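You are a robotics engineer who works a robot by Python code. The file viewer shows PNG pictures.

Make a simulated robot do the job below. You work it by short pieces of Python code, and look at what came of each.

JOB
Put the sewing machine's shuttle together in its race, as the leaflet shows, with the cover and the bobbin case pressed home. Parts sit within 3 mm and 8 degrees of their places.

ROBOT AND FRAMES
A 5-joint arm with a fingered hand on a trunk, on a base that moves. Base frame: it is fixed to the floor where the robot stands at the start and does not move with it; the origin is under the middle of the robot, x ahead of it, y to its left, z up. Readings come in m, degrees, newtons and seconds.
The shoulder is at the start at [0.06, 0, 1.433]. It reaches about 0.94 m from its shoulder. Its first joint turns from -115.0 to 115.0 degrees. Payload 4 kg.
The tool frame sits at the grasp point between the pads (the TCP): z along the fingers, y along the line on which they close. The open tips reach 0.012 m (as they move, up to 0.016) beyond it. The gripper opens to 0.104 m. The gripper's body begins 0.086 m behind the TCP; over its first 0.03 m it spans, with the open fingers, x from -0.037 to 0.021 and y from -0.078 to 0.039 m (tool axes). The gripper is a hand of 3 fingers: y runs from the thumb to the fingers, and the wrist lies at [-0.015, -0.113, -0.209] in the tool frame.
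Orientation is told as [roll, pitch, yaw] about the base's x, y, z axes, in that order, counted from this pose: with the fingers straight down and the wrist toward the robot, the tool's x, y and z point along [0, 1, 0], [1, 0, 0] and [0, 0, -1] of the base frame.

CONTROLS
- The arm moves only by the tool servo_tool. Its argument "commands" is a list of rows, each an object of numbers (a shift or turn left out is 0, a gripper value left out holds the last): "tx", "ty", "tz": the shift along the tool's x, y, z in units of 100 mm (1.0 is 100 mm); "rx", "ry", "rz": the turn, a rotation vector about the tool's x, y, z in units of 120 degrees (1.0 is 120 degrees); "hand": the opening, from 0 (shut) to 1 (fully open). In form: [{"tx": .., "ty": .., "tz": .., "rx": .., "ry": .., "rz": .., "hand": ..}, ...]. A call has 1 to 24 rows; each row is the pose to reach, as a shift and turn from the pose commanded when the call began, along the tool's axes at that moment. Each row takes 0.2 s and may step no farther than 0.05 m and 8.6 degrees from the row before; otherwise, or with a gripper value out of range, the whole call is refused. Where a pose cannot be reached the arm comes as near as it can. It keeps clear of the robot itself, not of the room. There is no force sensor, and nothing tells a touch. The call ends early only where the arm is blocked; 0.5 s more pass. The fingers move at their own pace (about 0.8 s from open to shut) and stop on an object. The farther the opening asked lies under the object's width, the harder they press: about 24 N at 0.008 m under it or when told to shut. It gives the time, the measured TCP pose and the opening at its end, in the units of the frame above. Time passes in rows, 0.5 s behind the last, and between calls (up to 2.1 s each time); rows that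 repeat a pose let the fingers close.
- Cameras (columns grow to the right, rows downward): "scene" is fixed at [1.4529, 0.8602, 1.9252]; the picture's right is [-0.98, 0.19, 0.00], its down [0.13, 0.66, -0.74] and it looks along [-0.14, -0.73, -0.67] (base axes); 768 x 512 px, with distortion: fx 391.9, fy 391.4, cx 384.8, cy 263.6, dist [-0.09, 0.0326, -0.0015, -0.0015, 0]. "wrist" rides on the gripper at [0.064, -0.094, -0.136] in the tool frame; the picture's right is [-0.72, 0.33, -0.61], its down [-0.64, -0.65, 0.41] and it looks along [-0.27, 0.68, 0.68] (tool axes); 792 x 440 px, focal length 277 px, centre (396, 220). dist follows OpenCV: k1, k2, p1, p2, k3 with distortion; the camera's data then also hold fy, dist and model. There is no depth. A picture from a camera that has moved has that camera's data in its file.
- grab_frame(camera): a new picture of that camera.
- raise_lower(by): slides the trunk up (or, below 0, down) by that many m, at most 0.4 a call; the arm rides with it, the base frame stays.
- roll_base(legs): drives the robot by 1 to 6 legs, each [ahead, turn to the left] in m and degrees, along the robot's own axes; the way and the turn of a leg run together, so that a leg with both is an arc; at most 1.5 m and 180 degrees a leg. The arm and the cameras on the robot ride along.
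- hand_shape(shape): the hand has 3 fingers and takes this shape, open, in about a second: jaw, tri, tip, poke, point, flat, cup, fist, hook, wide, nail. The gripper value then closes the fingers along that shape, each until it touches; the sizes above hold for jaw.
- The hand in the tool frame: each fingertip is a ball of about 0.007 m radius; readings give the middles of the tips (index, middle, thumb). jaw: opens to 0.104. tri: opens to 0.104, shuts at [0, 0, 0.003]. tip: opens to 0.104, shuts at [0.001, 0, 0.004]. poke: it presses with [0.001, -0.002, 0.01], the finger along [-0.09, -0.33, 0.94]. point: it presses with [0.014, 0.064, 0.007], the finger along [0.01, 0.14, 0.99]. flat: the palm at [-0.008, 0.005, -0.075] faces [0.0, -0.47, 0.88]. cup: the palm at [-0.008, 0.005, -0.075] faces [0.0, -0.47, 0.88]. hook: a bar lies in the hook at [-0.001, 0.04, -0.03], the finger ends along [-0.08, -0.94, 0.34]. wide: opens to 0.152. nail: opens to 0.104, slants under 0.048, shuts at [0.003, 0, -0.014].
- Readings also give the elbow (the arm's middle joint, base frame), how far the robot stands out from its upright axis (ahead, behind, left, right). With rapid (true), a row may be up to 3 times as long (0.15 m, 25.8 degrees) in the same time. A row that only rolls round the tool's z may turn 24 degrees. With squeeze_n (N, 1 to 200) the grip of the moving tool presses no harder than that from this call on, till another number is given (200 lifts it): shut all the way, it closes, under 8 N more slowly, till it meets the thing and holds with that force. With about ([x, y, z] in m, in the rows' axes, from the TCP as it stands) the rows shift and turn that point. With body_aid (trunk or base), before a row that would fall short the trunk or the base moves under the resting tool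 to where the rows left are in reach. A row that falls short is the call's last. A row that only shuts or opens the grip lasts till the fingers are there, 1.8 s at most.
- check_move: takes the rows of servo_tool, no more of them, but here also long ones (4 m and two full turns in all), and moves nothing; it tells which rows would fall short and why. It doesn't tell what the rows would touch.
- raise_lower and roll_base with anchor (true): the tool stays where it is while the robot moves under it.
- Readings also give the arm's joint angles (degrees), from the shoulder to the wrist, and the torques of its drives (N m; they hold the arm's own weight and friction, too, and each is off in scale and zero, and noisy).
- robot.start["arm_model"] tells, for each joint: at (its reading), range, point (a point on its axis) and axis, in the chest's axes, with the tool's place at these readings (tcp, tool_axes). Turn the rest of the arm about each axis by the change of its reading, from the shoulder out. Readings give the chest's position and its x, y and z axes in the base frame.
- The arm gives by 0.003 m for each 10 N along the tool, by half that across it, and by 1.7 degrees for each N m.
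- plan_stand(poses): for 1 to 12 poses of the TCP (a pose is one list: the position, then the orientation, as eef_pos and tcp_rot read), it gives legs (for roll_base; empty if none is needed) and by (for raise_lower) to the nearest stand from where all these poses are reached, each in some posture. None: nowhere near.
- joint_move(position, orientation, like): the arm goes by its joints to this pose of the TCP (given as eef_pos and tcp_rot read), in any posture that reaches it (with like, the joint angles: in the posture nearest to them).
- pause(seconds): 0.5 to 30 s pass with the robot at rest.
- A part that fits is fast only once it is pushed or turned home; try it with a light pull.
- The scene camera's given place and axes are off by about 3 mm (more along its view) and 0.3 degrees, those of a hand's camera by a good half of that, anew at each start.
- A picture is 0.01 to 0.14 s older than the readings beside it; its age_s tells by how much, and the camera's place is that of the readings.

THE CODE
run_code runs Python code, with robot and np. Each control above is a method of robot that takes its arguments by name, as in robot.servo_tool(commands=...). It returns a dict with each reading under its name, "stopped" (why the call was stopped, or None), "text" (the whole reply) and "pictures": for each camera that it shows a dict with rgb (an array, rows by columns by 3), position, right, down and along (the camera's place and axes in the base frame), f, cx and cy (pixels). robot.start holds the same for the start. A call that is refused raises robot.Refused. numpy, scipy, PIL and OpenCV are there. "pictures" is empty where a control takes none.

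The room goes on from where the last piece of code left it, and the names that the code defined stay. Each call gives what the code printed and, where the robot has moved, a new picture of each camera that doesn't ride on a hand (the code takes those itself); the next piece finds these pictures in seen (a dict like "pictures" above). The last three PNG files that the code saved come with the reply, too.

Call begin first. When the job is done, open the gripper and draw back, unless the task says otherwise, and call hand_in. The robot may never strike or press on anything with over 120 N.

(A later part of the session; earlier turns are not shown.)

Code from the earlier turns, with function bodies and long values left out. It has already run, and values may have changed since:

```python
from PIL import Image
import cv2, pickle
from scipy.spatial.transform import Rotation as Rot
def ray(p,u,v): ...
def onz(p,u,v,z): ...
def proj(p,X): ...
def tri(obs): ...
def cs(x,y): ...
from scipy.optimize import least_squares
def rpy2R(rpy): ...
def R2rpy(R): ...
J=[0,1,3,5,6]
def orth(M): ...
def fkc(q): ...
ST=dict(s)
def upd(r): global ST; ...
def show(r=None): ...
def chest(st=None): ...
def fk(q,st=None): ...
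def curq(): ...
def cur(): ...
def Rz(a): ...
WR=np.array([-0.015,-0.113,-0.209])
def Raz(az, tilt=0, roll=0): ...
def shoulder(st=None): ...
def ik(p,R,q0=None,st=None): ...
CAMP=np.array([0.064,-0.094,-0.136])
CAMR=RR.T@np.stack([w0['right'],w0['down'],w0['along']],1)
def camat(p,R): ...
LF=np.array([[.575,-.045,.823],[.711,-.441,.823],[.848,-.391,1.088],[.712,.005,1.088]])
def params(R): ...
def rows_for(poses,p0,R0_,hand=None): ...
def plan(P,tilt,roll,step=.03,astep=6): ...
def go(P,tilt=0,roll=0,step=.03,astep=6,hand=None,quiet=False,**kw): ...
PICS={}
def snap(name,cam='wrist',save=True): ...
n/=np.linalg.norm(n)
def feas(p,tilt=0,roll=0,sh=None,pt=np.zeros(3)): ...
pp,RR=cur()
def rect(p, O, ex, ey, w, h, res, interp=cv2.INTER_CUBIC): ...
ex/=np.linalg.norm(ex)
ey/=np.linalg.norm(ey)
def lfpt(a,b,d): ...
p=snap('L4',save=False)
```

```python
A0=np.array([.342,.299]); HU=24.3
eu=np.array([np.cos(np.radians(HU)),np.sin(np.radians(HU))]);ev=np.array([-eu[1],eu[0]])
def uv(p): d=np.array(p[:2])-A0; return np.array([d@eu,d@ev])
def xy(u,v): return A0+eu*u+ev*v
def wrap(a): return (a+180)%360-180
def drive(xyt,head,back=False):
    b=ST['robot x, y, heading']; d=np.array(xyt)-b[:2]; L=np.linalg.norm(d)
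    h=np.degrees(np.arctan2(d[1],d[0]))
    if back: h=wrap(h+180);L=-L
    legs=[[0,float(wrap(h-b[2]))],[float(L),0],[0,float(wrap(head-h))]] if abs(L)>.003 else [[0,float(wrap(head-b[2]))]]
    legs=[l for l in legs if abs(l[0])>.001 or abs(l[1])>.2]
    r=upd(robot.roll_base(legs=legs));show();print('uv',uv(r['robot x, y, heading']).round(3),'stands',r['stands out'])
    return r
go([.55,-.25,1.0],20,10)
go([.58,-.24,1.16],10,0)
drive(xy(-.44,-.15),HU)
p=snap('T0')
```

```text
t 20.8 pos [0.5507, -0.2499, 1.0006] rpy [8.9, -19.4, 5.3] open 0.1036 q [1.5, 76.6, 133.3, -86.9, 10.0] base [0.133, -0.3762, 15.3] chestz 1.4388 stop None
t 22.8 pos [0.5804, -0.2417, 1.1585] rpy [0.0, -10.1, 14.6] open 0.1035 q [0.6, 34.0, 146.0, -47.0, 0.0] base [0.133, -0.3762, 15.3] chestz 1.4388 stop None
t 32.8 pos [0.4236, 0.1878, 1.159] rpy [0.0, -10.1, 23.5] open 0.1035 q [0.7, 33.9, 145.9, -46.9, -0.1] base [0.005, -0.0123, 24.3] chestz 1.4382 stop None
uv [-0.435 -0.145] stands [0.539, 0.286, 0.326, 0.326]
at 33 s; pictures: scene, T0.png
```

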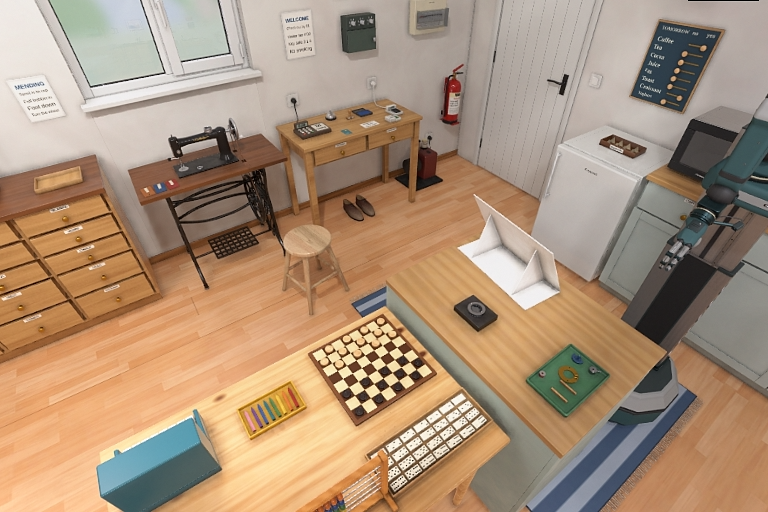

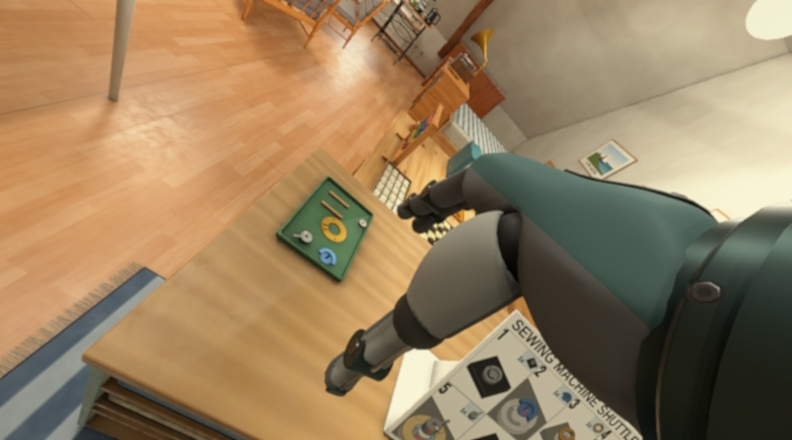

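```python
p=PICS['T0']
print('pole',uv(onz(p,114,100,0)),'rug',uv(onz(p,137,264,0)),uv(onz(p,165,280,0)),'corner',uv(onz(p,83,357,.823)),uv(onz(p,319,149,.823)),'leg',uv(onz(p,80,425,0)))
def P3(u,v,z): return np.r_[xy(u,v),z]
def top(p,uc,vc,z,w,res,h=None):
    # top view, +u is up, +v is left
    h=h or w
    return rect(p,P3(uc+h/2,vc+w/2,z),np.r_[-ev,0],np.r_[-eu,0],w,h,res)
go(P3(.2,-.16,1.16),0,0)
upd(robot.raise_lower(by=-.18));show()
go(P3(.33,-.2,.92),0,0)
p=snap('T1');Image.fromarray(top(p,.37,-.15,.83,.26,.00025)).save('r.png')
```

```text
pole [0.96914794 0.86081499] rug [0.4265753  0.23083909] [0.42915641 0.12467177] corner [-0.00853778 -0.00496248] [ 0.5763647  -0.00599949] leg [ 0.00603681 -0.01447829]
t 35.0 pos [0.5873, 0.237, 1.1647] rpy [0.1, -0.2, 21.4] open 0.1035 q [2.8, 42.4, 108.3, -7.8, 0.2] base [0.005, -0.0123, 24.3] chestz 1.4382 stop None
t 37.8 pos [0.5872, 0.2373, 0.9867] rpy [0.1, -0.1, 21.4] open 0.1035 q [2.8, 42.4, 108.1, -7.6, 0.2] base [0.005, -0.0123, 24.3] chestz 1.2595 stop None
t 39.4 pos [0.727, 0.253, 0.9188] rpy [0.0, 0.2, 18.5] open 0.1035 q [5.7, 67.0, 69.2, 7.0, 0.0] base [0.005, -0.0123, 24.3] chestz 1.2595 stop None
at 39 s; pictures: scene, T1.png, r.png
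```

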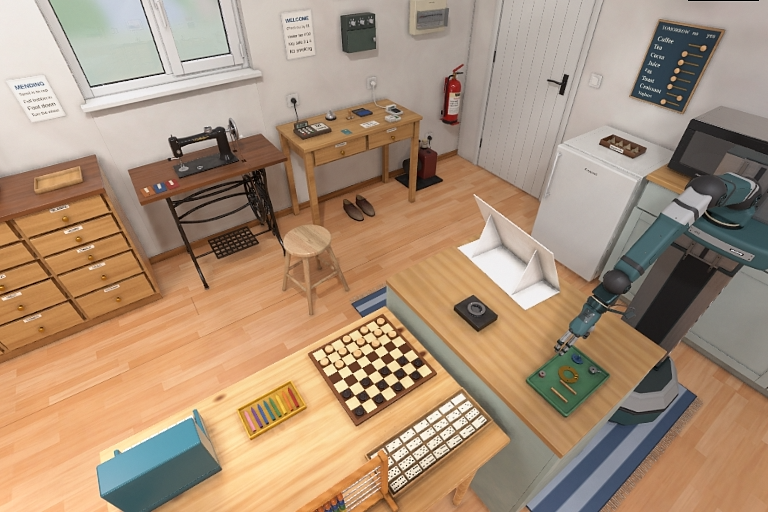

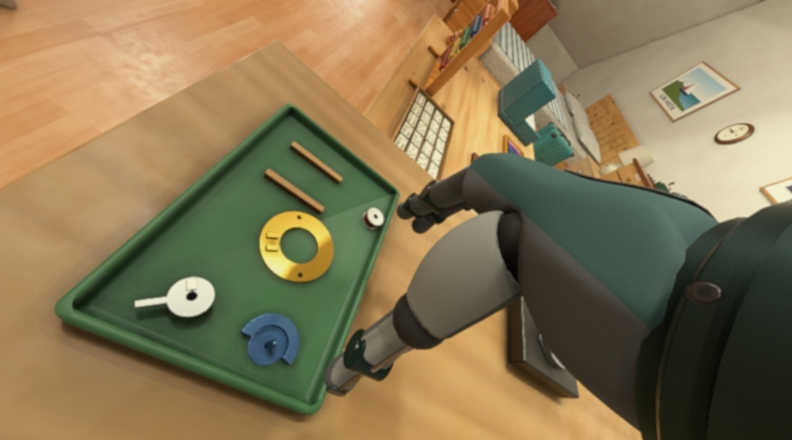

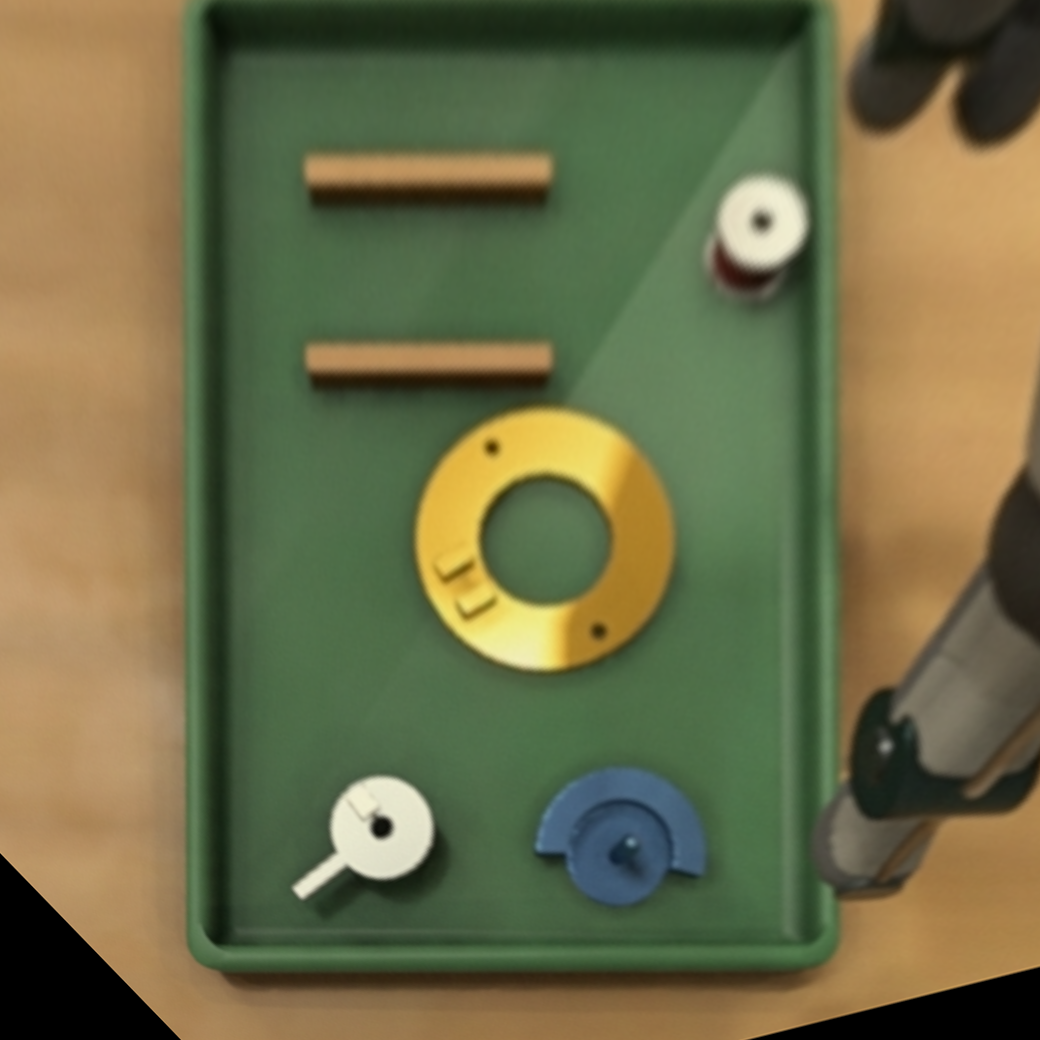

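```python
views=[((.36,-.22,.90),0,0),((.40,-.2,.90),0,-20),((.36,-.2,.90),15,10),((.30,-.2,.90),-25,0),((.34,-.08,.91),-25,-70),((.36,-.2,.91),-25,60),((.42,-.22,.90),-10,20)]
for i,(q,t,ro) in enumerate(views):
    P=P3(*q);R,az=feas(P,t,ro);x=ik(P,R);print(x[0].round(),round(x[1],1),camat(P,R)['position'].round(3))
    if x[1]>1: continue
    go(P,t,ro); upd(robot.pause(seconds=.5))
    p=snap('T%d'%(i+2),save=False)
    pp,RR=cur(); print('   ',(pp-P).round(4),(RR.T@(p['position']-pp)).round(4))
def sheet(ims,cols):
    h=max(i.shape[0] for i in ims);w=max(i.shape[1] for i in ims)
    rows=(len(ims)+cols-1)//cols
    S=np.zeros((rows*h,cols*w,3),np.uint8)
    for k,i in enumerate(ims): S[k//cols*h:k//cols*h+i.shape[0],k%cols*w:k%cols*w+i.shape[1]]=i
    return Image.fromarray(S)
sheet([PICS[k]['rgb'] for k in PICS if k[0]=='T' and k!='T0'],2).save('a.png')
```

```text
[ 7. 74. 57. 12. -0.] 0.0 [0.652 0.28  1.036]
t 40.1 pos [0.7614, 0.2458, 0.8978] rpy [0.0, 0.3, 17.3] open 0.1035 q [7.0, 74.7, 56.1, 12.4, -0.1] base [0.005, -0.0123, 24.3] chestz 1.2595 stop None
    [ 0.0003 -0.0011 -0.0023] [ 0.0651 -0.0929 -0.1367]
[  4.  84.  35.  24. -20.] 0.0 [0.662 0.302 1.023]
t 41.8 pos [0.7868, 0.2831, 0.8999] rpy [-11.8, 1.8, 36.1] open 0.1035 q [4.1, 84.3, 35.5, 23.3, -20.0] base [0.005, -0.0123, 24.3] chestz 1.2595 stop None
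    [-0.0021  0.0019  0.    ] [ 0.0632 -0.0943 -0.1366]
[  6.  70.  73. -15.  10.] 0.0 [0.62  0.286 1.016]
t 44.2 pos [0.7513, 0.2636, 0.9019] rpy [8.0, -14.7, 10.1] open 0.1035 q [6.0, 71.0, 72.8, -16.0, 10.0] base [0.005, -0.0123, 24.3] chestz 1.2595 stop None
    [ 0.0002 -0.0003 -0.0001] [ 0.0628 -0.0949 -0.1357]
[ 6. 79. 41. 48. -0.] 0.0 [0.651 0.292 1.063]
t 46.5 pos [0.6987, 0.2385, 0.9014] rpy [0.0, 25.0, 18.4] open 0.1035 q [6.0, 79.6, 40.4, 48.0, -0.2] base [0.005, -0.0123, 24.3] chestz 1.2595 stop None
    [ 0.0011 -0.0017  0.0013] [ 0.0646 -0.0948 -0.1344]
[ -7.  93.  12.  62. -70.] 2.8 [0.593 0.342 1.06 ]
[ 7. 93. 12. 62. 60.] 2.2 [0.767 0.297 1.084]
[ 7. 95. 12. 40. 21.] 14.7 [0.751 0.312 1.06 ]
at 47 s; pictures: scene, a.png
```

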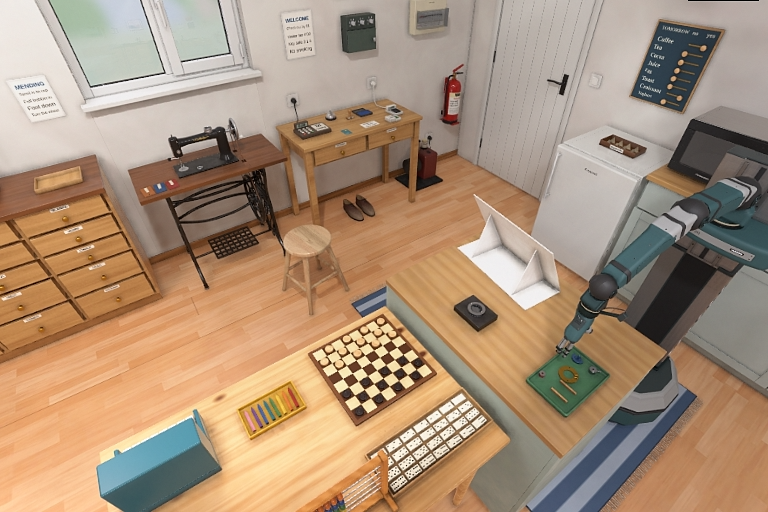

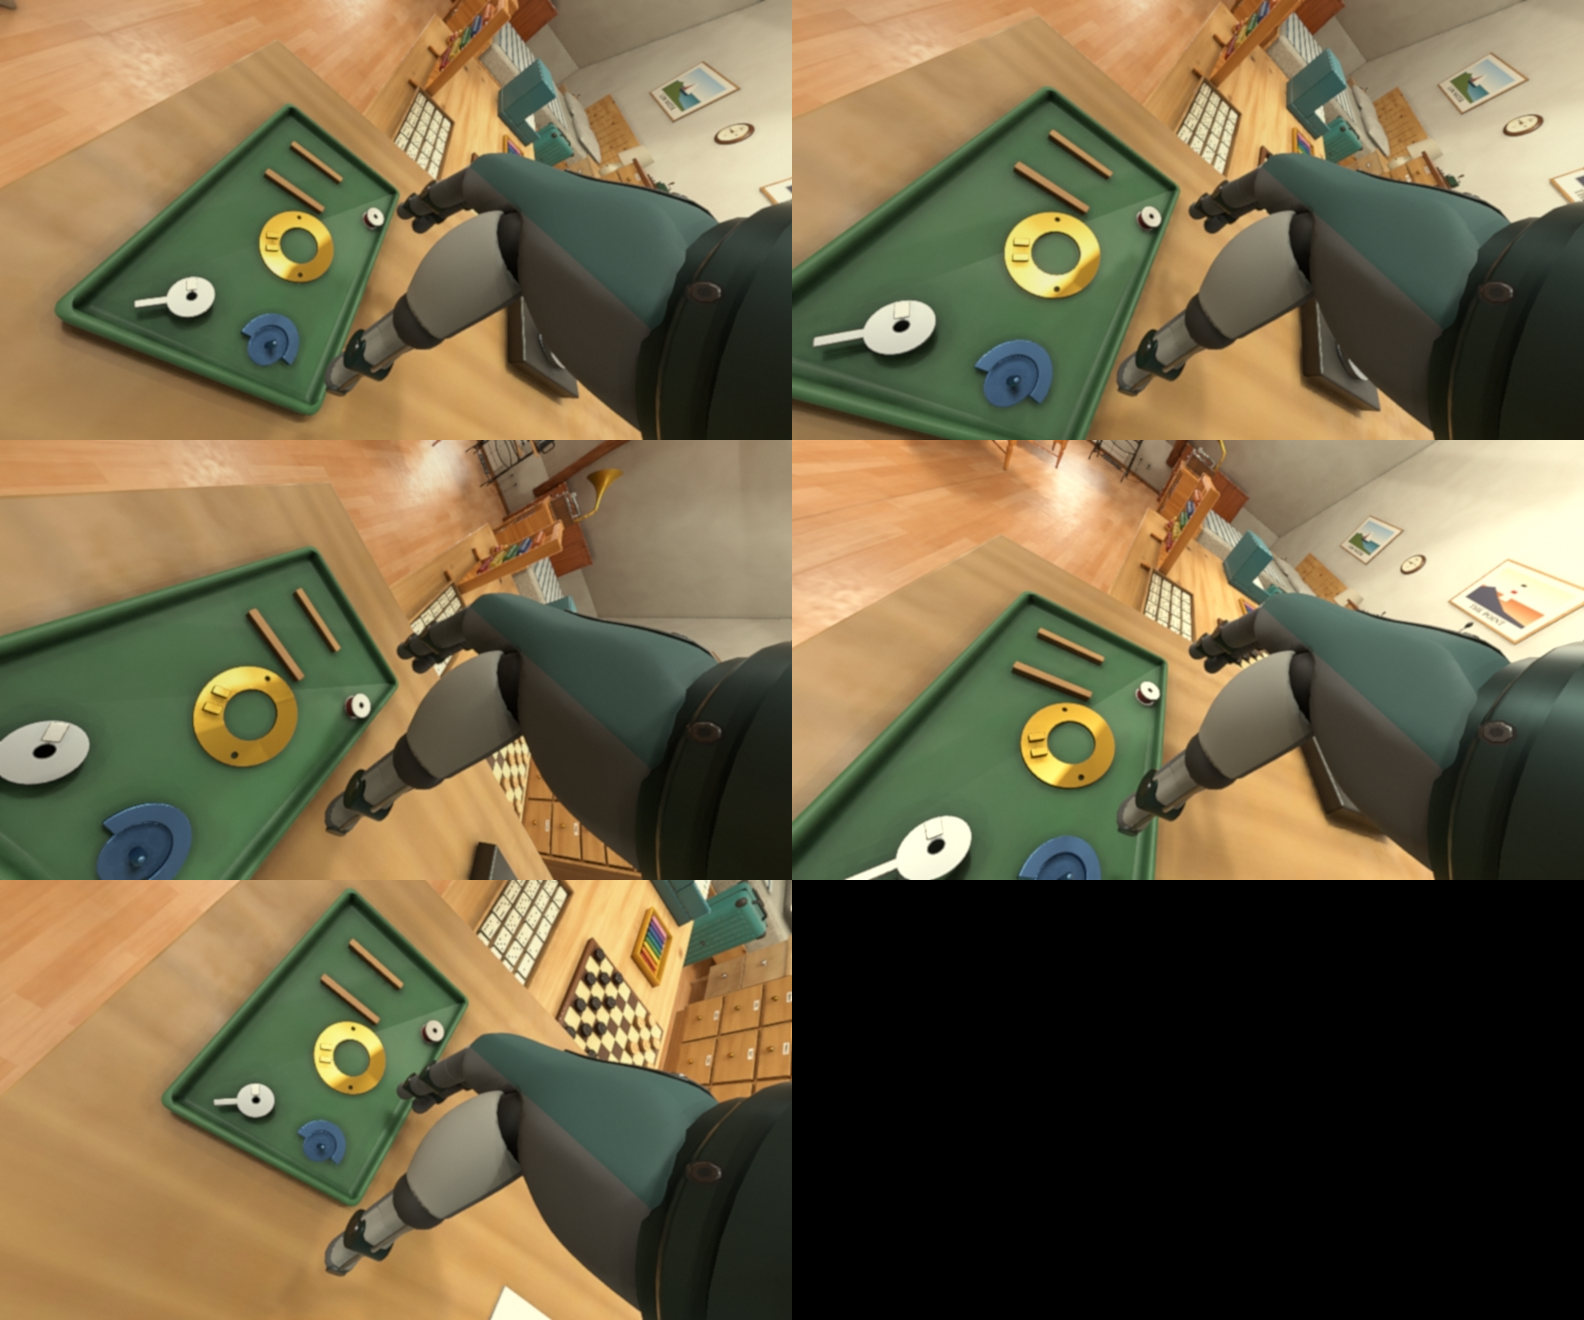

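```python
def blob(p,u,v,r=4,dark=True):
    g=p['rgb'].astype(float).sum(2)
    for it in range(6):
        x0,y0=int(round(u)),int(round(v))
        yy,xx=np.mgrid[y0-r-2:y0+r+3,x0-r-2:x0+r+3]
        G=g[yy,xx]; d=np.hypot(xx-u,yy-v)
        if not dark: G=-G
        bg=np.median(G[(d>r)&(d<r+1.5)]); mn=G[d<=r].min()
        w=np.clip((bg-G)/(bg-mn)-.35,0,None)*(d<=r)
        u,v=(w*xx).sum()/w.sum(),(w*yy).sum()/w.sum()
    return u,v
F={'h1':{'T1':(299,217),'T2':(265,219),'T3':(267,239),'T4':(273,269),'T5':(353,148)},
'h2':{'T1':(300,274),'T2':(265,288),'T3':(234,315),'T4':(289,337),'T5':(353,203)},
'case':{'T1':(191,296),'T2':(109,325),'T3':(44,311),'T4':(144,406),'T5':(256,220)},
'bob':{'T1':(374,217),'T2':(358,216),'T3':(359,265),'T4':(358,250),'T5':(434,150)}}
OB={}
for f,d in F.items():
    obs=[(PICS[k],*blob(PICS[k],*q,r={'case':12,'bob':4}.get(f,5))) for k,q in d.items()]
    OB[f]=obs
    X,res=tri(obs);print(f,X.round(4),uv(X).round(4),[x.tolist() for x in res])
for k in ['T1','T2','T3','T4','T5']:
    p=PICS[k];st=p['st'];RR=rpy2R(st['tcp_rot']);M=np.stack([p['right'],p['down'],p['along']],1)
    q=[st['joint angles'][j] for j in J];pf,Rf,_=fk(q,st)
    print(k,np.degrees(Rot.from_matrix(RR.T@M@CAMR.T).as_rotvec()).round(2),np.degrees(Rot.from_matrix(Rf.T@M@CAMR.T).as_rotvec()).round(2),(Rf.T@(p['position']-pf)).round(4),st['chest position'],st['robot x, y, heading'])
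```

```text
h1 [0.7552 0.328  0.8284] [ 0.3885 -0.1436] [[0.2, 0.9], [-0.3, 1.1], [-0.3, -1.1], [-0.1, -1.2], [0.4, 0.0]]
h2 [0.7241 0.2845 0.8288] [ 0.3423 -0.1704] [[0.3, 0.9], [-0.4, 1.1], [-0.4, -1.1], [-0.0, -1.5], [0.4, 0.0]]
case [0.655  0.3127 0.8387] [ 0.2909 -0.1163] [[0.3, 1.3], [-0.8, 2.0], [0.3, -1.8], [0.1, -2.7], [0.3, 0.0]]
bob [0.8264 0.2894 0.8374] [ 0.4375 -0.2081] [[0.2, 0.7], [-0.2, 0.8], [-0.3, -0.8], [-0.0, -0.9], [0.3, 0.0]]
T1 [ 0.06 -0.11 -0.05] [ 0.06 -0.1   0.08] [ 0.0644 -0.0939 -0.1414] [0.0018, -0.0134, 1.2595] [0.005, -0.0123, 24.3]
T2 [ 0.1  -0.14  0.15] [ 0.09 -0.17  0.15] [ 0.064  -0.0933 -0.1406] [0.002, -0.0134, 1.2595] [0.005, -0.0123, 24.3]
T3 [ 0.09 -0.29  0.07] [ 0.05 -0.27  0.08] [ 0.0623 -0.0938 -0.142 ] [0.0019, -0.0134, 1.2595] [0.005, -0.0123, 24.3]
T4 [ 0.02 -0.08  0.06] [-0.04 -0.12  0.03] [ 0.0645 -0.0928 -0.1412] [0.002, -0.0133, 1.2595] [0.005, -0.0123, 24.3]
T5 [ 0.03 -0.23 -0.03] [ 0.03 -0.2  -0.03] [ 0.0632 -0.0971 -0.1399] [0.002, -0.0133, 1.2595] [0.005, -0.0123, 24.3]
at 47 s; pictures: none, as the robot has not moved
```

```python
def lfdist(X):
    # distance of points to the leaflet (board + rear braces, as a wedge)
    pts=[LF[3]+ex*a+ey*b for a in np.linspace(0,.42,22) for b in np.linspace(0,.3,16)]
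    pts+= [LF[3]+ex*a+ey*.1+(np.r_[.753-.712,.016-.005,.823-1.088]-ey*.1)*f for a in (.09,.33) for f in np.linspace(0,1,10)]
    pts=np.array(pts);return np.linalg.norm(np.atleast_2d(X)[:,None]-pts[None],axis=2).min(1)
def clear(q,st=None):
    p,R,pts=fk(q,st)
    seg=lambda a,b:[a+(b-a)*f for f in np.linspace(0,1,12)]
    return dict(up=lfdist(seg(pts[1],pts[2])).min().round(3),fore=lfdist(seg(pts[2],pts[3])).min().round(3),hand=lfdist(seg(pts[3],p)).min().round(3),cam=lfdist(p+R@CAMP).min().round(3))
for q,t,ro in [((.42,-.30,.93),5,60),((.42,-.30,.95),5,100),((.40,-.30,.95),0,130),((.40,-.28,.95),0,160)]:
    P=P3(*q);R,az=feas(P,t,ro);x=ik(P,R);print(x[0].round(),round(x[1],1),uv(camat(P,R)['position']).round(3),clear(x[0]),proj(camat(P,R),P3(.43,-.52,.85)))
```

```text
[14. 81. 42. 15. 60.] 0.0 [ 0.361 -0.259] {'up': np.float64(0.375), 'fore': np.float64(0.129), 'hand': np.float64(0.129), 'cam': np.float64(0.217)} [[530.49349352 188.58267896]]
[ 13.  76.  53.  10. 100.] 0.0 [ 0.353 -0.302] {'up': np.float64(0.394), 'fore': np.float64(0.134), 'hand': np.float64(0.134), 'cam': np.float64(0.182)} [[470.21935677  90.34229325]]
[ 13.  72.  60.  12. 130.] 0.0 [ 0.328 -0.331] {'up': np.float64(0.411), 'fore': np.float64(0.144), 'hand': np.float64(0.142), 'cam': np.float64(0.144)} [[355.66851489  41.44819531]]
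[ 10.  71.  62.  10. 160.] 0.0 [ 0.304 -0.327] {'up': np.float64(0.421), 'fore': np.float64(0.174), 'hand': np.float64(0.172), 'cam': np.float64(0.128)} [[231.09952826  21.99259282]]
at 47 s; pictures: none, as the robot has not moved
```

```python
go(P3(.33,-.24,.98),-10,0)
go(P3(.41,-.30,.97),0,100)
p=snap('R1')
go(P3(.42,-.33,.93),0,125)
p=snap('R2');Image.fromarray(top(p,.43,-.52,.855,.2,.0002)).save('r.png')
```

```text
t 48.2 pos [0.7407, 0.217, 0.9812] rpy [0.0, 10.0, 15.4] open 0.1035 q [8.8, 64.3, 59.4, 29.3, 0.1] base [0.005, -0.0123, 24.3] chestz 1.2595 stop None
t 52.0 pos [0.8384, 0.1961, 0.9694] rpy [45.8, 34.4, -61.3] open 0.1035 q [13.4, 73.0, 53.1, 16.9, 100.0] base [0.005, -0.0123, 24.3] chestz 1.2595 stop None
t 53.3 pos [0.8634, 0.1688, 0.9289] rpy [48.7, 49.2, -80.9] open 0.1035 q [14.7, 81.7, 43.3, 18.1, 125.2] base [0.005, -0.0122, 24.3] chestz 1.2595 stop None
at 53 s; pictures: scene, R1.png, R2.png, r.png
```

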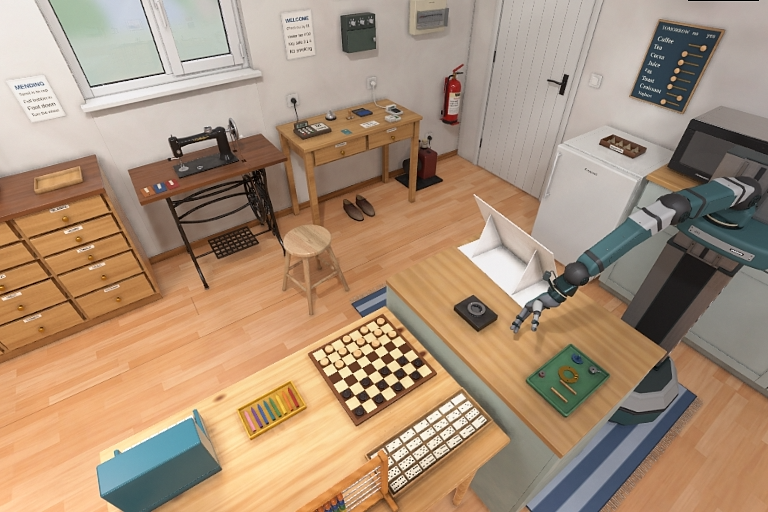

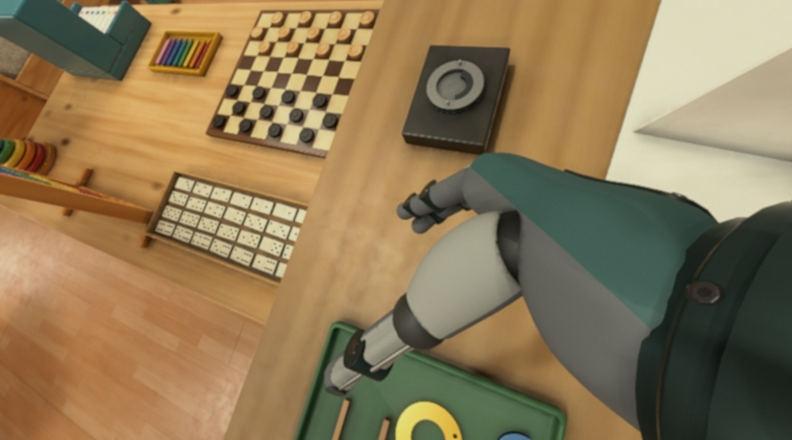

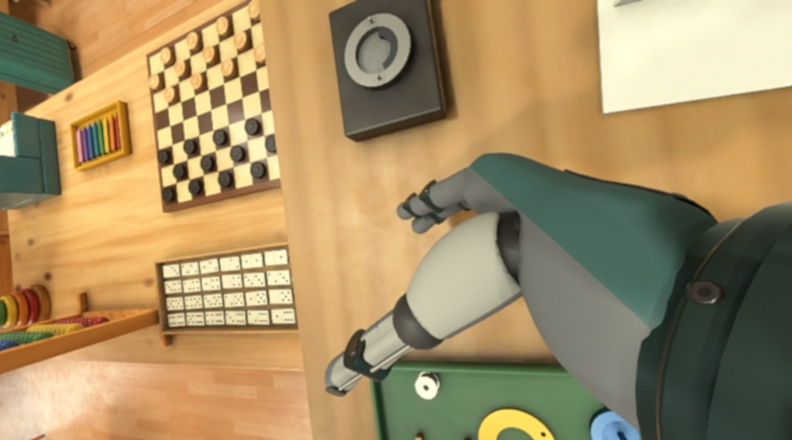

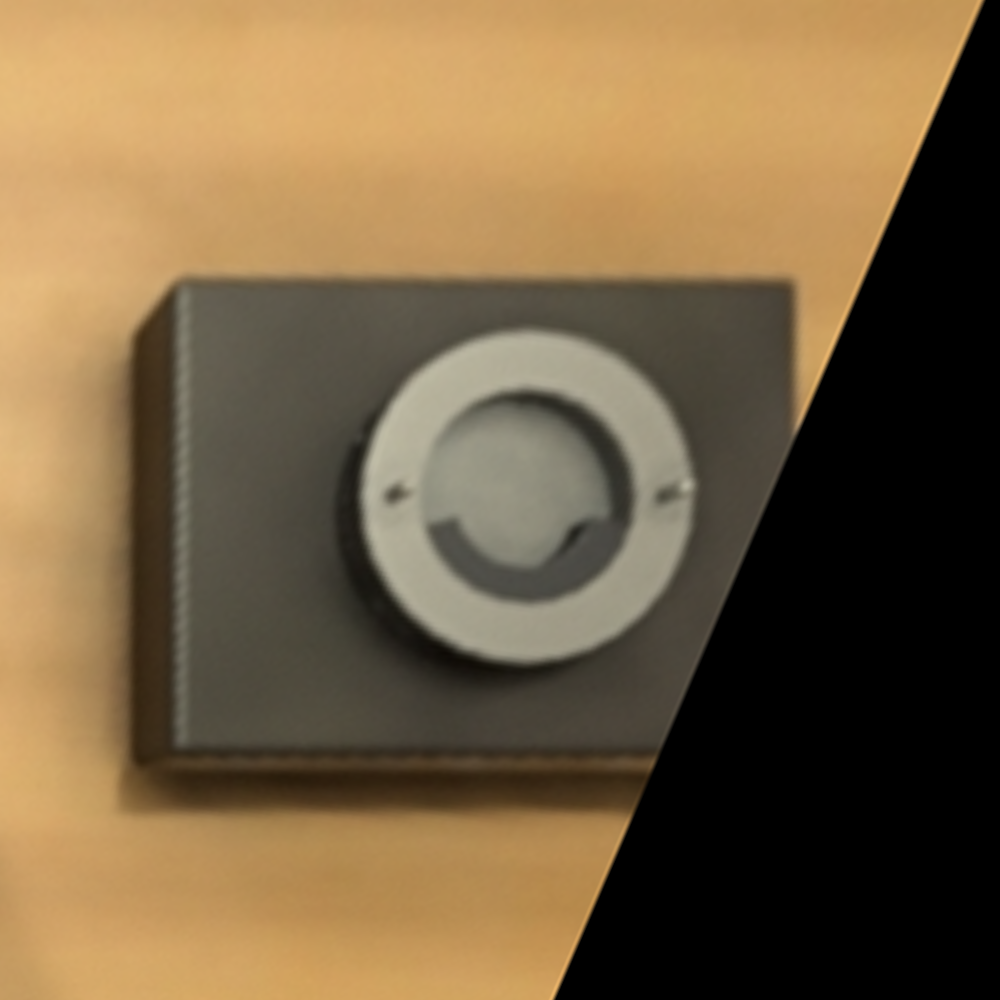

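```python
go(P3(.36,-.24,.96),0,125)
views=[((.34,-.10,.92),-10,150),((.33,-.10,.92),-10,100),((.33,-.16,.91),-15,50),((.31,-.2,.90),-10,-30),((.31,-.14,.91),-20,-75),((.30,-.10,.92),-20,-120),((.36,-.2,.90),25,-40),((.40,-.2,.90),35,-10)]
ims=[]
for i,(q,t,ro) in enumerate(views):
    P=P3(*q);R,az=feas(P,t,ro);x=ik(P,R,np.array([5,70,60,10,ro]));cp=camat(P,R);print(x[0].round(),round(x[1],1),cp['position'].round(3),clear(x[0])['cam'],proj(cp,P3(.365,-.157,.829)).round())
    if x[1]>1: continue
    go(P,t,ro,quiet=True); upd(robot.pause(seconds=.5))
    p=snap('T%d'%(i+6),save=False);ims.append(p['rgb'])
sheet(ims,2).save('a.png')
```

```text
t 54.6 pos [0.7682, 0.2288, 0.9599] rpy [49.0, 49.1, -74.9] open 0.1035 q [8.9, 63.3, 77.1, 2.5, 125.0] base [0.005, -0.0123, 24.3] chestz 1.2595 stop None
[ -3.  65.  75.  13. 150.] 0.0 [0.674 0.272 1.079] 0.269 [[362. 184.]]
[ -1.  65.  74.  14. 100.] 0.0 [0.674 0.319 1.095] 0.316 [[399. 204.]]
[ 4. 71. 59. 28. 50.] 0.0 [0.685 0.318 1.083] 0.315 [[355. 251.]]
[  4.  69.  63.  21. -30.] 0.0 [0.594 0.266 1.035] 0.285 [[359. 199.]]
[ -3.  72.  55.  36. -75.] 0.0 [0.578 0.271 1.05 ] 0.297 [[378. 280.]]
[  -7.   65.   69.   29. -120.] 0.0 [0.581 0.255 1.061] 0.28 [[305. 302.]]
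[  3.  71.  77. -31. -40.] 0.0 [0.581 0.257 0.946] 0.284 [[275. 222.]]
[  5.  79.  67. -38. -10.] 0.0 [0.618 0.289 0.947] 0.308 [[222. 336.]]
at 77 s; pictures: scene, a.png
```

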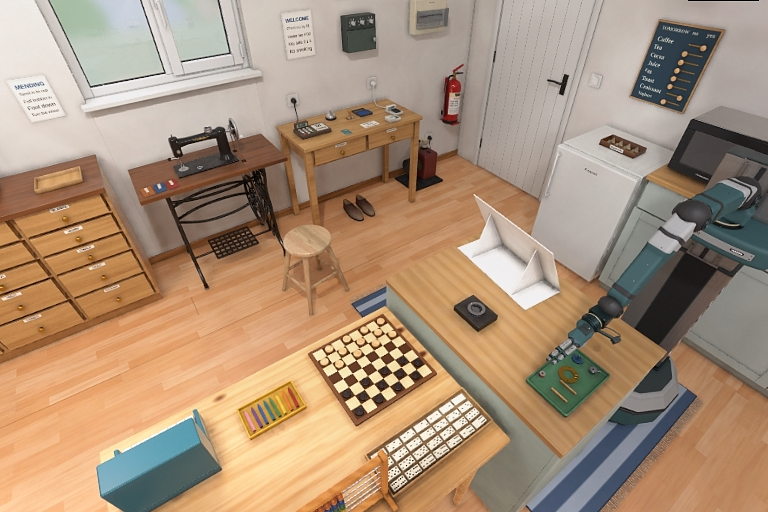

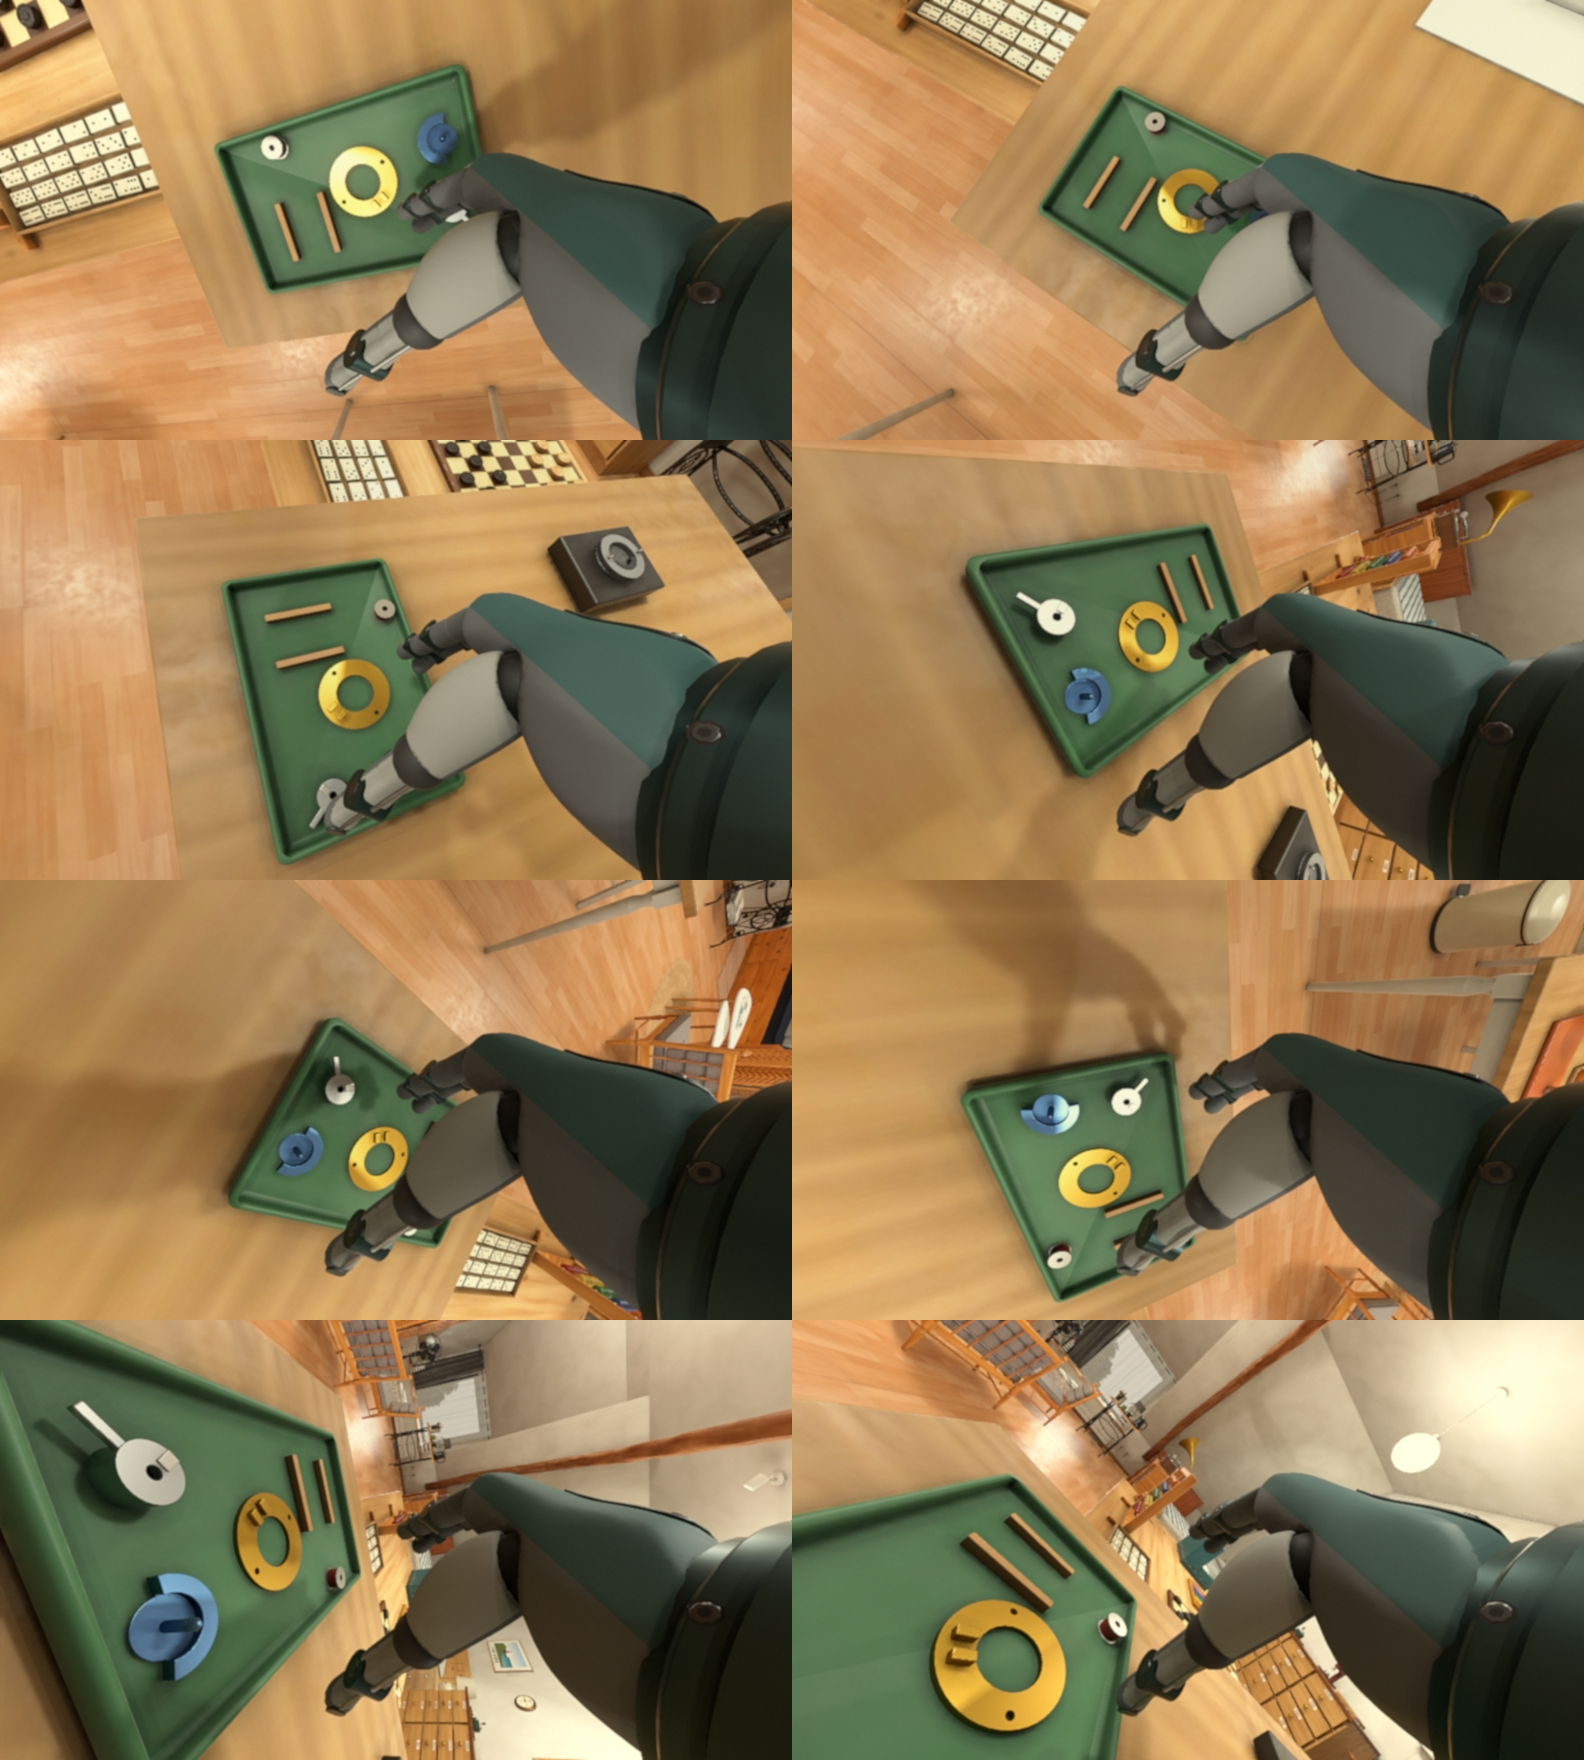

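```python
X0={f:tri(OB[f])[0] for f in OB}
vis={'T1':'h1 h2 case bob','T2':'h1 h2 case bob','T3':'h1 h2 case bob','T4':'h1 h2 case bob','T5':'h1 h2 case bob','T6':'h1 h2 bob','T7':'bob h1','T8':'h1 h2 bob case','T9':'h1 h2 case bob','T10':'h1 h2 case','T11':'h1 h2 case bob','T12':'h1 h2 case','T13':'h1 h2 bob','R2':'bob'}
vis['T9']='h1 h2 case'
data=[];ims=[]
for k,fs in vis.items():
    p=PICS[k]
    for f in fs.split():
        u,v=proj(p,X0[f])[0]
        sz=np.linalg.norm(proj(p,X0[f]+[.003,0,0])[0]-[u,v]),np.linalg.norm(proj(p,X0[f]+[0,.003,0])[0]-[u,v])
        r=int(round(max(sz)*{'case':1.3}.get(f,1)+1.5))
        u,v=blob(p,u,v,r);data.append((k,f,u,v))
        im=cv2.warpAffine(p['rgb'],np.array([[5,0,80-5*u],[0,5,80-5*v]]),(160,160),flags=cv2.INTER_CUBIC);cv2.drawMarker(im,(80,80),(255,0,0),0,8);cv2.putText(im,k+f,(0,12),0,.5,(255,255,255));ims.append(im)
sheet(ims,9).save('a.png')
def camM(p): return np.stack([p['right'],p['down'],p['along']],1)
def corr(p,x):
    M=orth(camM(p));M2=M@Rot.from_rotvec(x[3:6]).as_matrix()
    q=dict(p);q.update(position=p['position']+M@x[:3],right=M2[:,0],down=M2[:,1],along=M2[:,2],f=p['f']*(1+x[6]),cx=p['cx']-.5,cy=p['cy']-.5);return q
fn=list(X0)
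def res(x):
    o=[]
    for k,f,u,v in data:
        i=fn.index(f);o+=list(proj(corr(PICS[k],x),x[7+3*i:10+3*i])[0]-[u,v])
    return np.r_[o,x[:3]/.002*.3,x[3:6]/.004*.3,x[6]/.002*.3]
o=least_squares(res,np.r_[np.zeros(7),np.concatenate([X0[f] for f in fn])],x_scale=.001)
print(o.x[:7].round(5),o.x[7:].reshape(-1,3).round(4),np.std(o.fun))
for d,r in zip(data,o.fun[:-7].reshape(-1,2)): print(d[0],d[1],r.round(2),end='; ')
print()
print('legs',uv(onz(PICS['T6'],349,401,0)),uv(onz(PICS['T6'],492,388,0)),uv(onz(PICS['T7'],160,393,0)),uv(onz(PICS['T10'],485,70,0)),uv(onz(PICS['T10'],577,24,0)),uv(onz(PICS['T11'],515,107,0)),uv(onz(PICS['T11'],685,84,0)),'bin',uv(onz(PICS['T11'],638,55,0)),'top',uv(onz(PICS['T11'],745,84,.75)),uv(onz(PICS['T11'],705,195,.75)))
```

```text
[-0.00201  0.001    0.00162  0.00208  0.00411  0.00858  0.00081] [[0.7554 0.3279 0.8277]
 [0.7246 0.2848 0.8267]
 [0.6558 0.3136 0.8362]
 [0.8259 0.2888 0.8367]] 0.7922224267633731
T1 h1 [-0.12  1.01]; T1 h2 [-0.03  1.18]; T1 case [-0.23  1.43]; T1 bob [-0.07  0.83]; T2 h1 [-0.57  1.31]; T2 h2 [-0.69  1.32]; T2 case [-1.19  2.41]; T2 bob [-0.34  1.04]; T3 h1 [-0.46 -0.89]; T3 h2 [-0.47 -0.69]; T3 case [-0.05 -2.07]; T3 bob [-0.27 -0.34]; T4 h1 [ 0.02 -0.47]; T4 h2 [ 0.13 -0.17]; T4 case [-0.53 -0.67]; T4 bob [ 0.21 -0.34]; T5 h1 [ 0.12 -0.97]; T5 h2 [ 0.25 -1.04]; T5 case [ 0.24 -1.45]; T5 bob [-0.18 -0.75]; T6 h1 [0.47 0.65]; T6 h2 [0.21 0.43]; T6 bob [0.73 1.16]; T7 bob [0.46 0.15]; T7 h1 [ 0.27 -0.21]; T8 h1 [-0.08 -0.71]; T8 h2 [ 0.23 -0.92]; T8 bob [ 0.01 -0.73]; T8 case [ 0.23 -0.64]; T9 h1 [0.88 0.27]; T9 h2 [ 1.61 -0.43]; T9 case [ 2.2 -0.4]; T10 h1 [-0.09 -0.96]; T10 h2 [-0.19 -1.37]; T10 case [-0.59 -1.24]; T11 h1 [-0.37  0.2 ]; T11 h2 [-0.75 -0.09]; T11 case [-0.84 -0.65]; T11 bob [-0.31  0.86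]; T12 h1 [0.09 1.64]; T12 h2 [0.62 1.36]; T12 case [0.44 1.75]; T13 h1 [-0.   -0.56]; T13 h2 [-0.41 -0.42]; T13 bob [ 0.47 -0.4 ]; R2 bob [ 0.13 -0.74]; 
legs [0.97590194 0.86165188] [0.29183474 0.86388417] [0.96891329 0.86502623] [0.96296039 0.86506691] [1.42169347 1.60534016] [0.29327183 0.86256404] [0.29298759 2.13505963] bin [0.12191979 1.64333458] top [0.24165564 0.73482415] [0.47736434 0.74339164]
at 77 s; pictures: a.png
```

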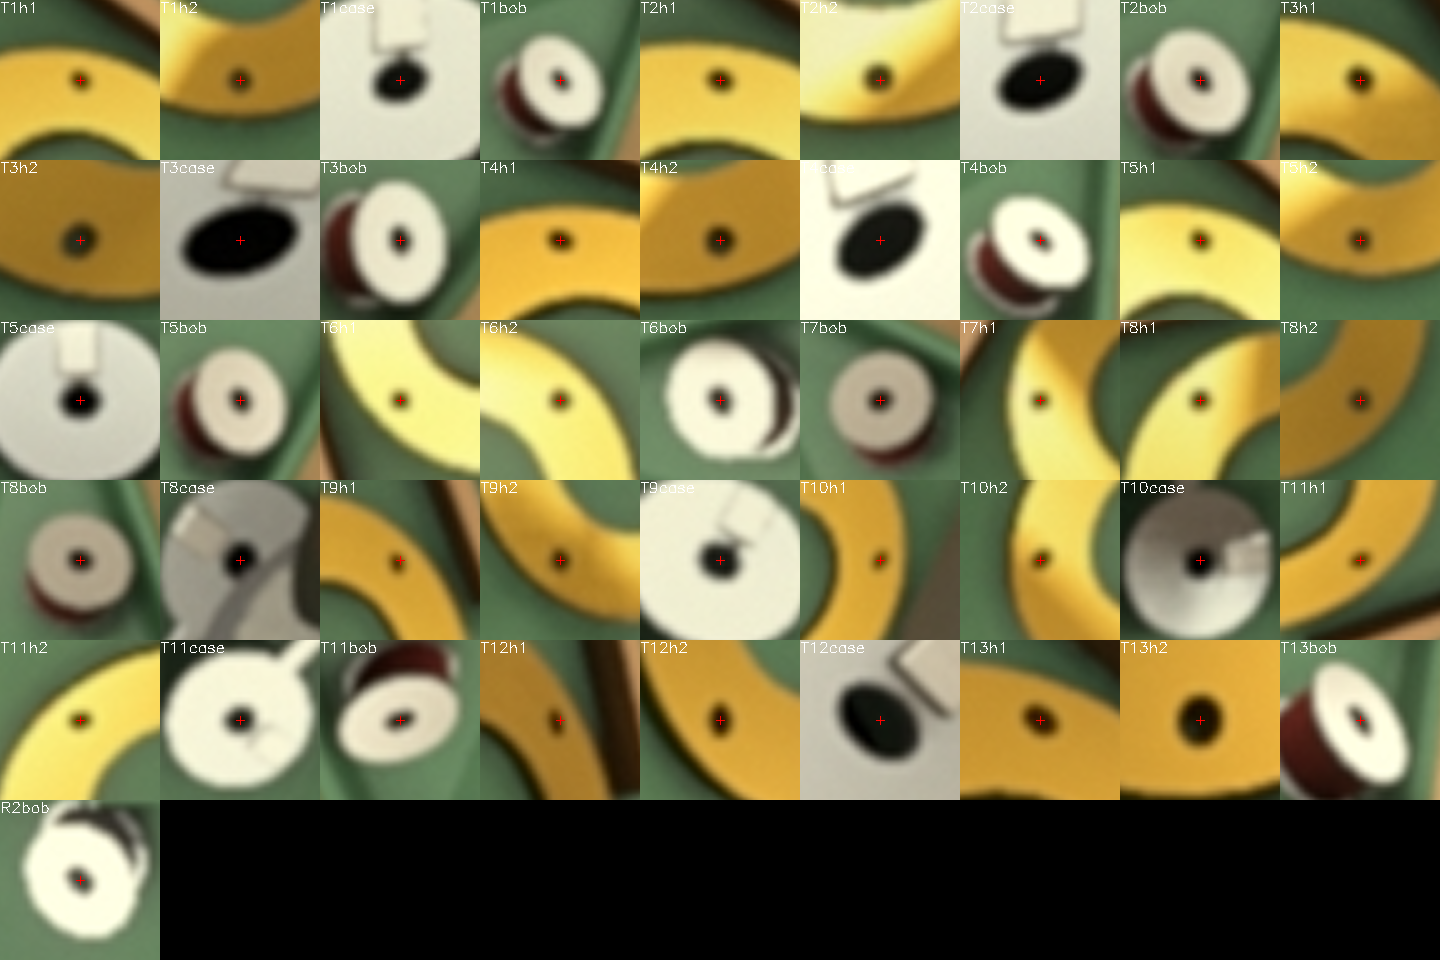

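```python
keys=list(vis)
def corr2(p,x,d):
    q=corr(p,x);M=Rot.from_rotvec(d[3:]).as_matrix()@camM(q)
    q.update(position=q['position']+d[:3],right=M[:,0],down=M[:,1],along=M[:,2]);return q
def res(x):
    o=[];D=x[19:].reshape(-1,6)
    cams={k:corr2(PICS[k],x,D[i]) for i,k in enumerate(keys)}
    for k,f,u,v in data:
        i=fn.index(f);o+=list((proj(cams[k],x[7+3*i:10+3*i])[0]-[u,v])/.15)
    return np.r_[o,x[:3]/.002,x[3:6]/.003,x[6]/.0005,(D[:,:3]/.0007).ravel(),(D[:,3:]/.0015).ravel()]
o=least_squares(res,np.r_[np.zeros(7),np.concatenate([X0[f] for f in fn]),np.zeros(6*len(keys))],x_scale=.001)
HE=o.x[:7].copy();D=o.x[19:].reshape(-1,6)
cov=np.linalg.inv(o.jac.T@o.jac)
print(HE.round(5),np.sqrt(np.diag(cov))[:10].round(5),o.x[7:19].reshape(-1,3).round(4),np.std(o.fun[:2*len(data)])*.15,D.std(0))
C={k:corr2(PICS[k],HE,D[i]) for i,k in enumerate(keys)}
def zoom(p,X,w=100,sc=8,grid=True):
    u,v=proj(p,X)[0] if len(X)==3 else X
    u0,v0=int(u-w/2),int(v-w/2)
    im=cv2.warpAffine(p['rgb'],np.array([[sc,0,-sc*u0],[0,sc,-sc*v0]],float),(w*sc,w*sc),flags=cv2.INTER_CUBIC)
    if grid:
        for a in range((u0//10+1)*10,u0+w,10): cv2.line(im,((a-u0)*sc,0),((a-u0)*sc,6),(255,255,255));cv2.putText(im,str(a),((a-u0)*sc-12,18),0,.4,(255,255,255))
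        for a in range((v0//10+1)*10,v0+w,10): cv2.line(im,(0,(a-v0)*sc),(6,(a-v0)*sc),(255,255,255));cv2.putText(im,str(a),(8,(a-v0)*sc+4),0,.4,(255,255,255))
    return im,(u0,v0,sc)
def gam(im,g=.6): return (255*(im/255.)**g).astype(np.uint8)
sheet([gam(zoom(C['T12'],(172,307),120,6)[0]),gam(zoom(C['T12'],(130,140),140,5)[0]),gam(zoom(C['T11'],(258,233),72,10)[0]),gam(zoom(C['T6'],(437,139),72,10)[0])],2).save('a.png')
```

```text
[-0.00141 -0.00053  0.00161 -0.00243  0.00226  0.00291  0.0001 ] [0.00047 0.00038 0.00071 0.00136 0.00142 0.00173 0.00049 0.00049 0.00036
 0.00086] [[0.7548 0.3278 0.8287]
 [0.7242 0.2848 0.8278]
 [0.6554 0.3133 0.8379]
 [0.8259 0.289  0.8368]] 0.09224692988657952 [0.0006124  0.00042566 0.00038113 0.00058734 0.00045531 0.00073165]
at 77 s; pictures: a.png
```

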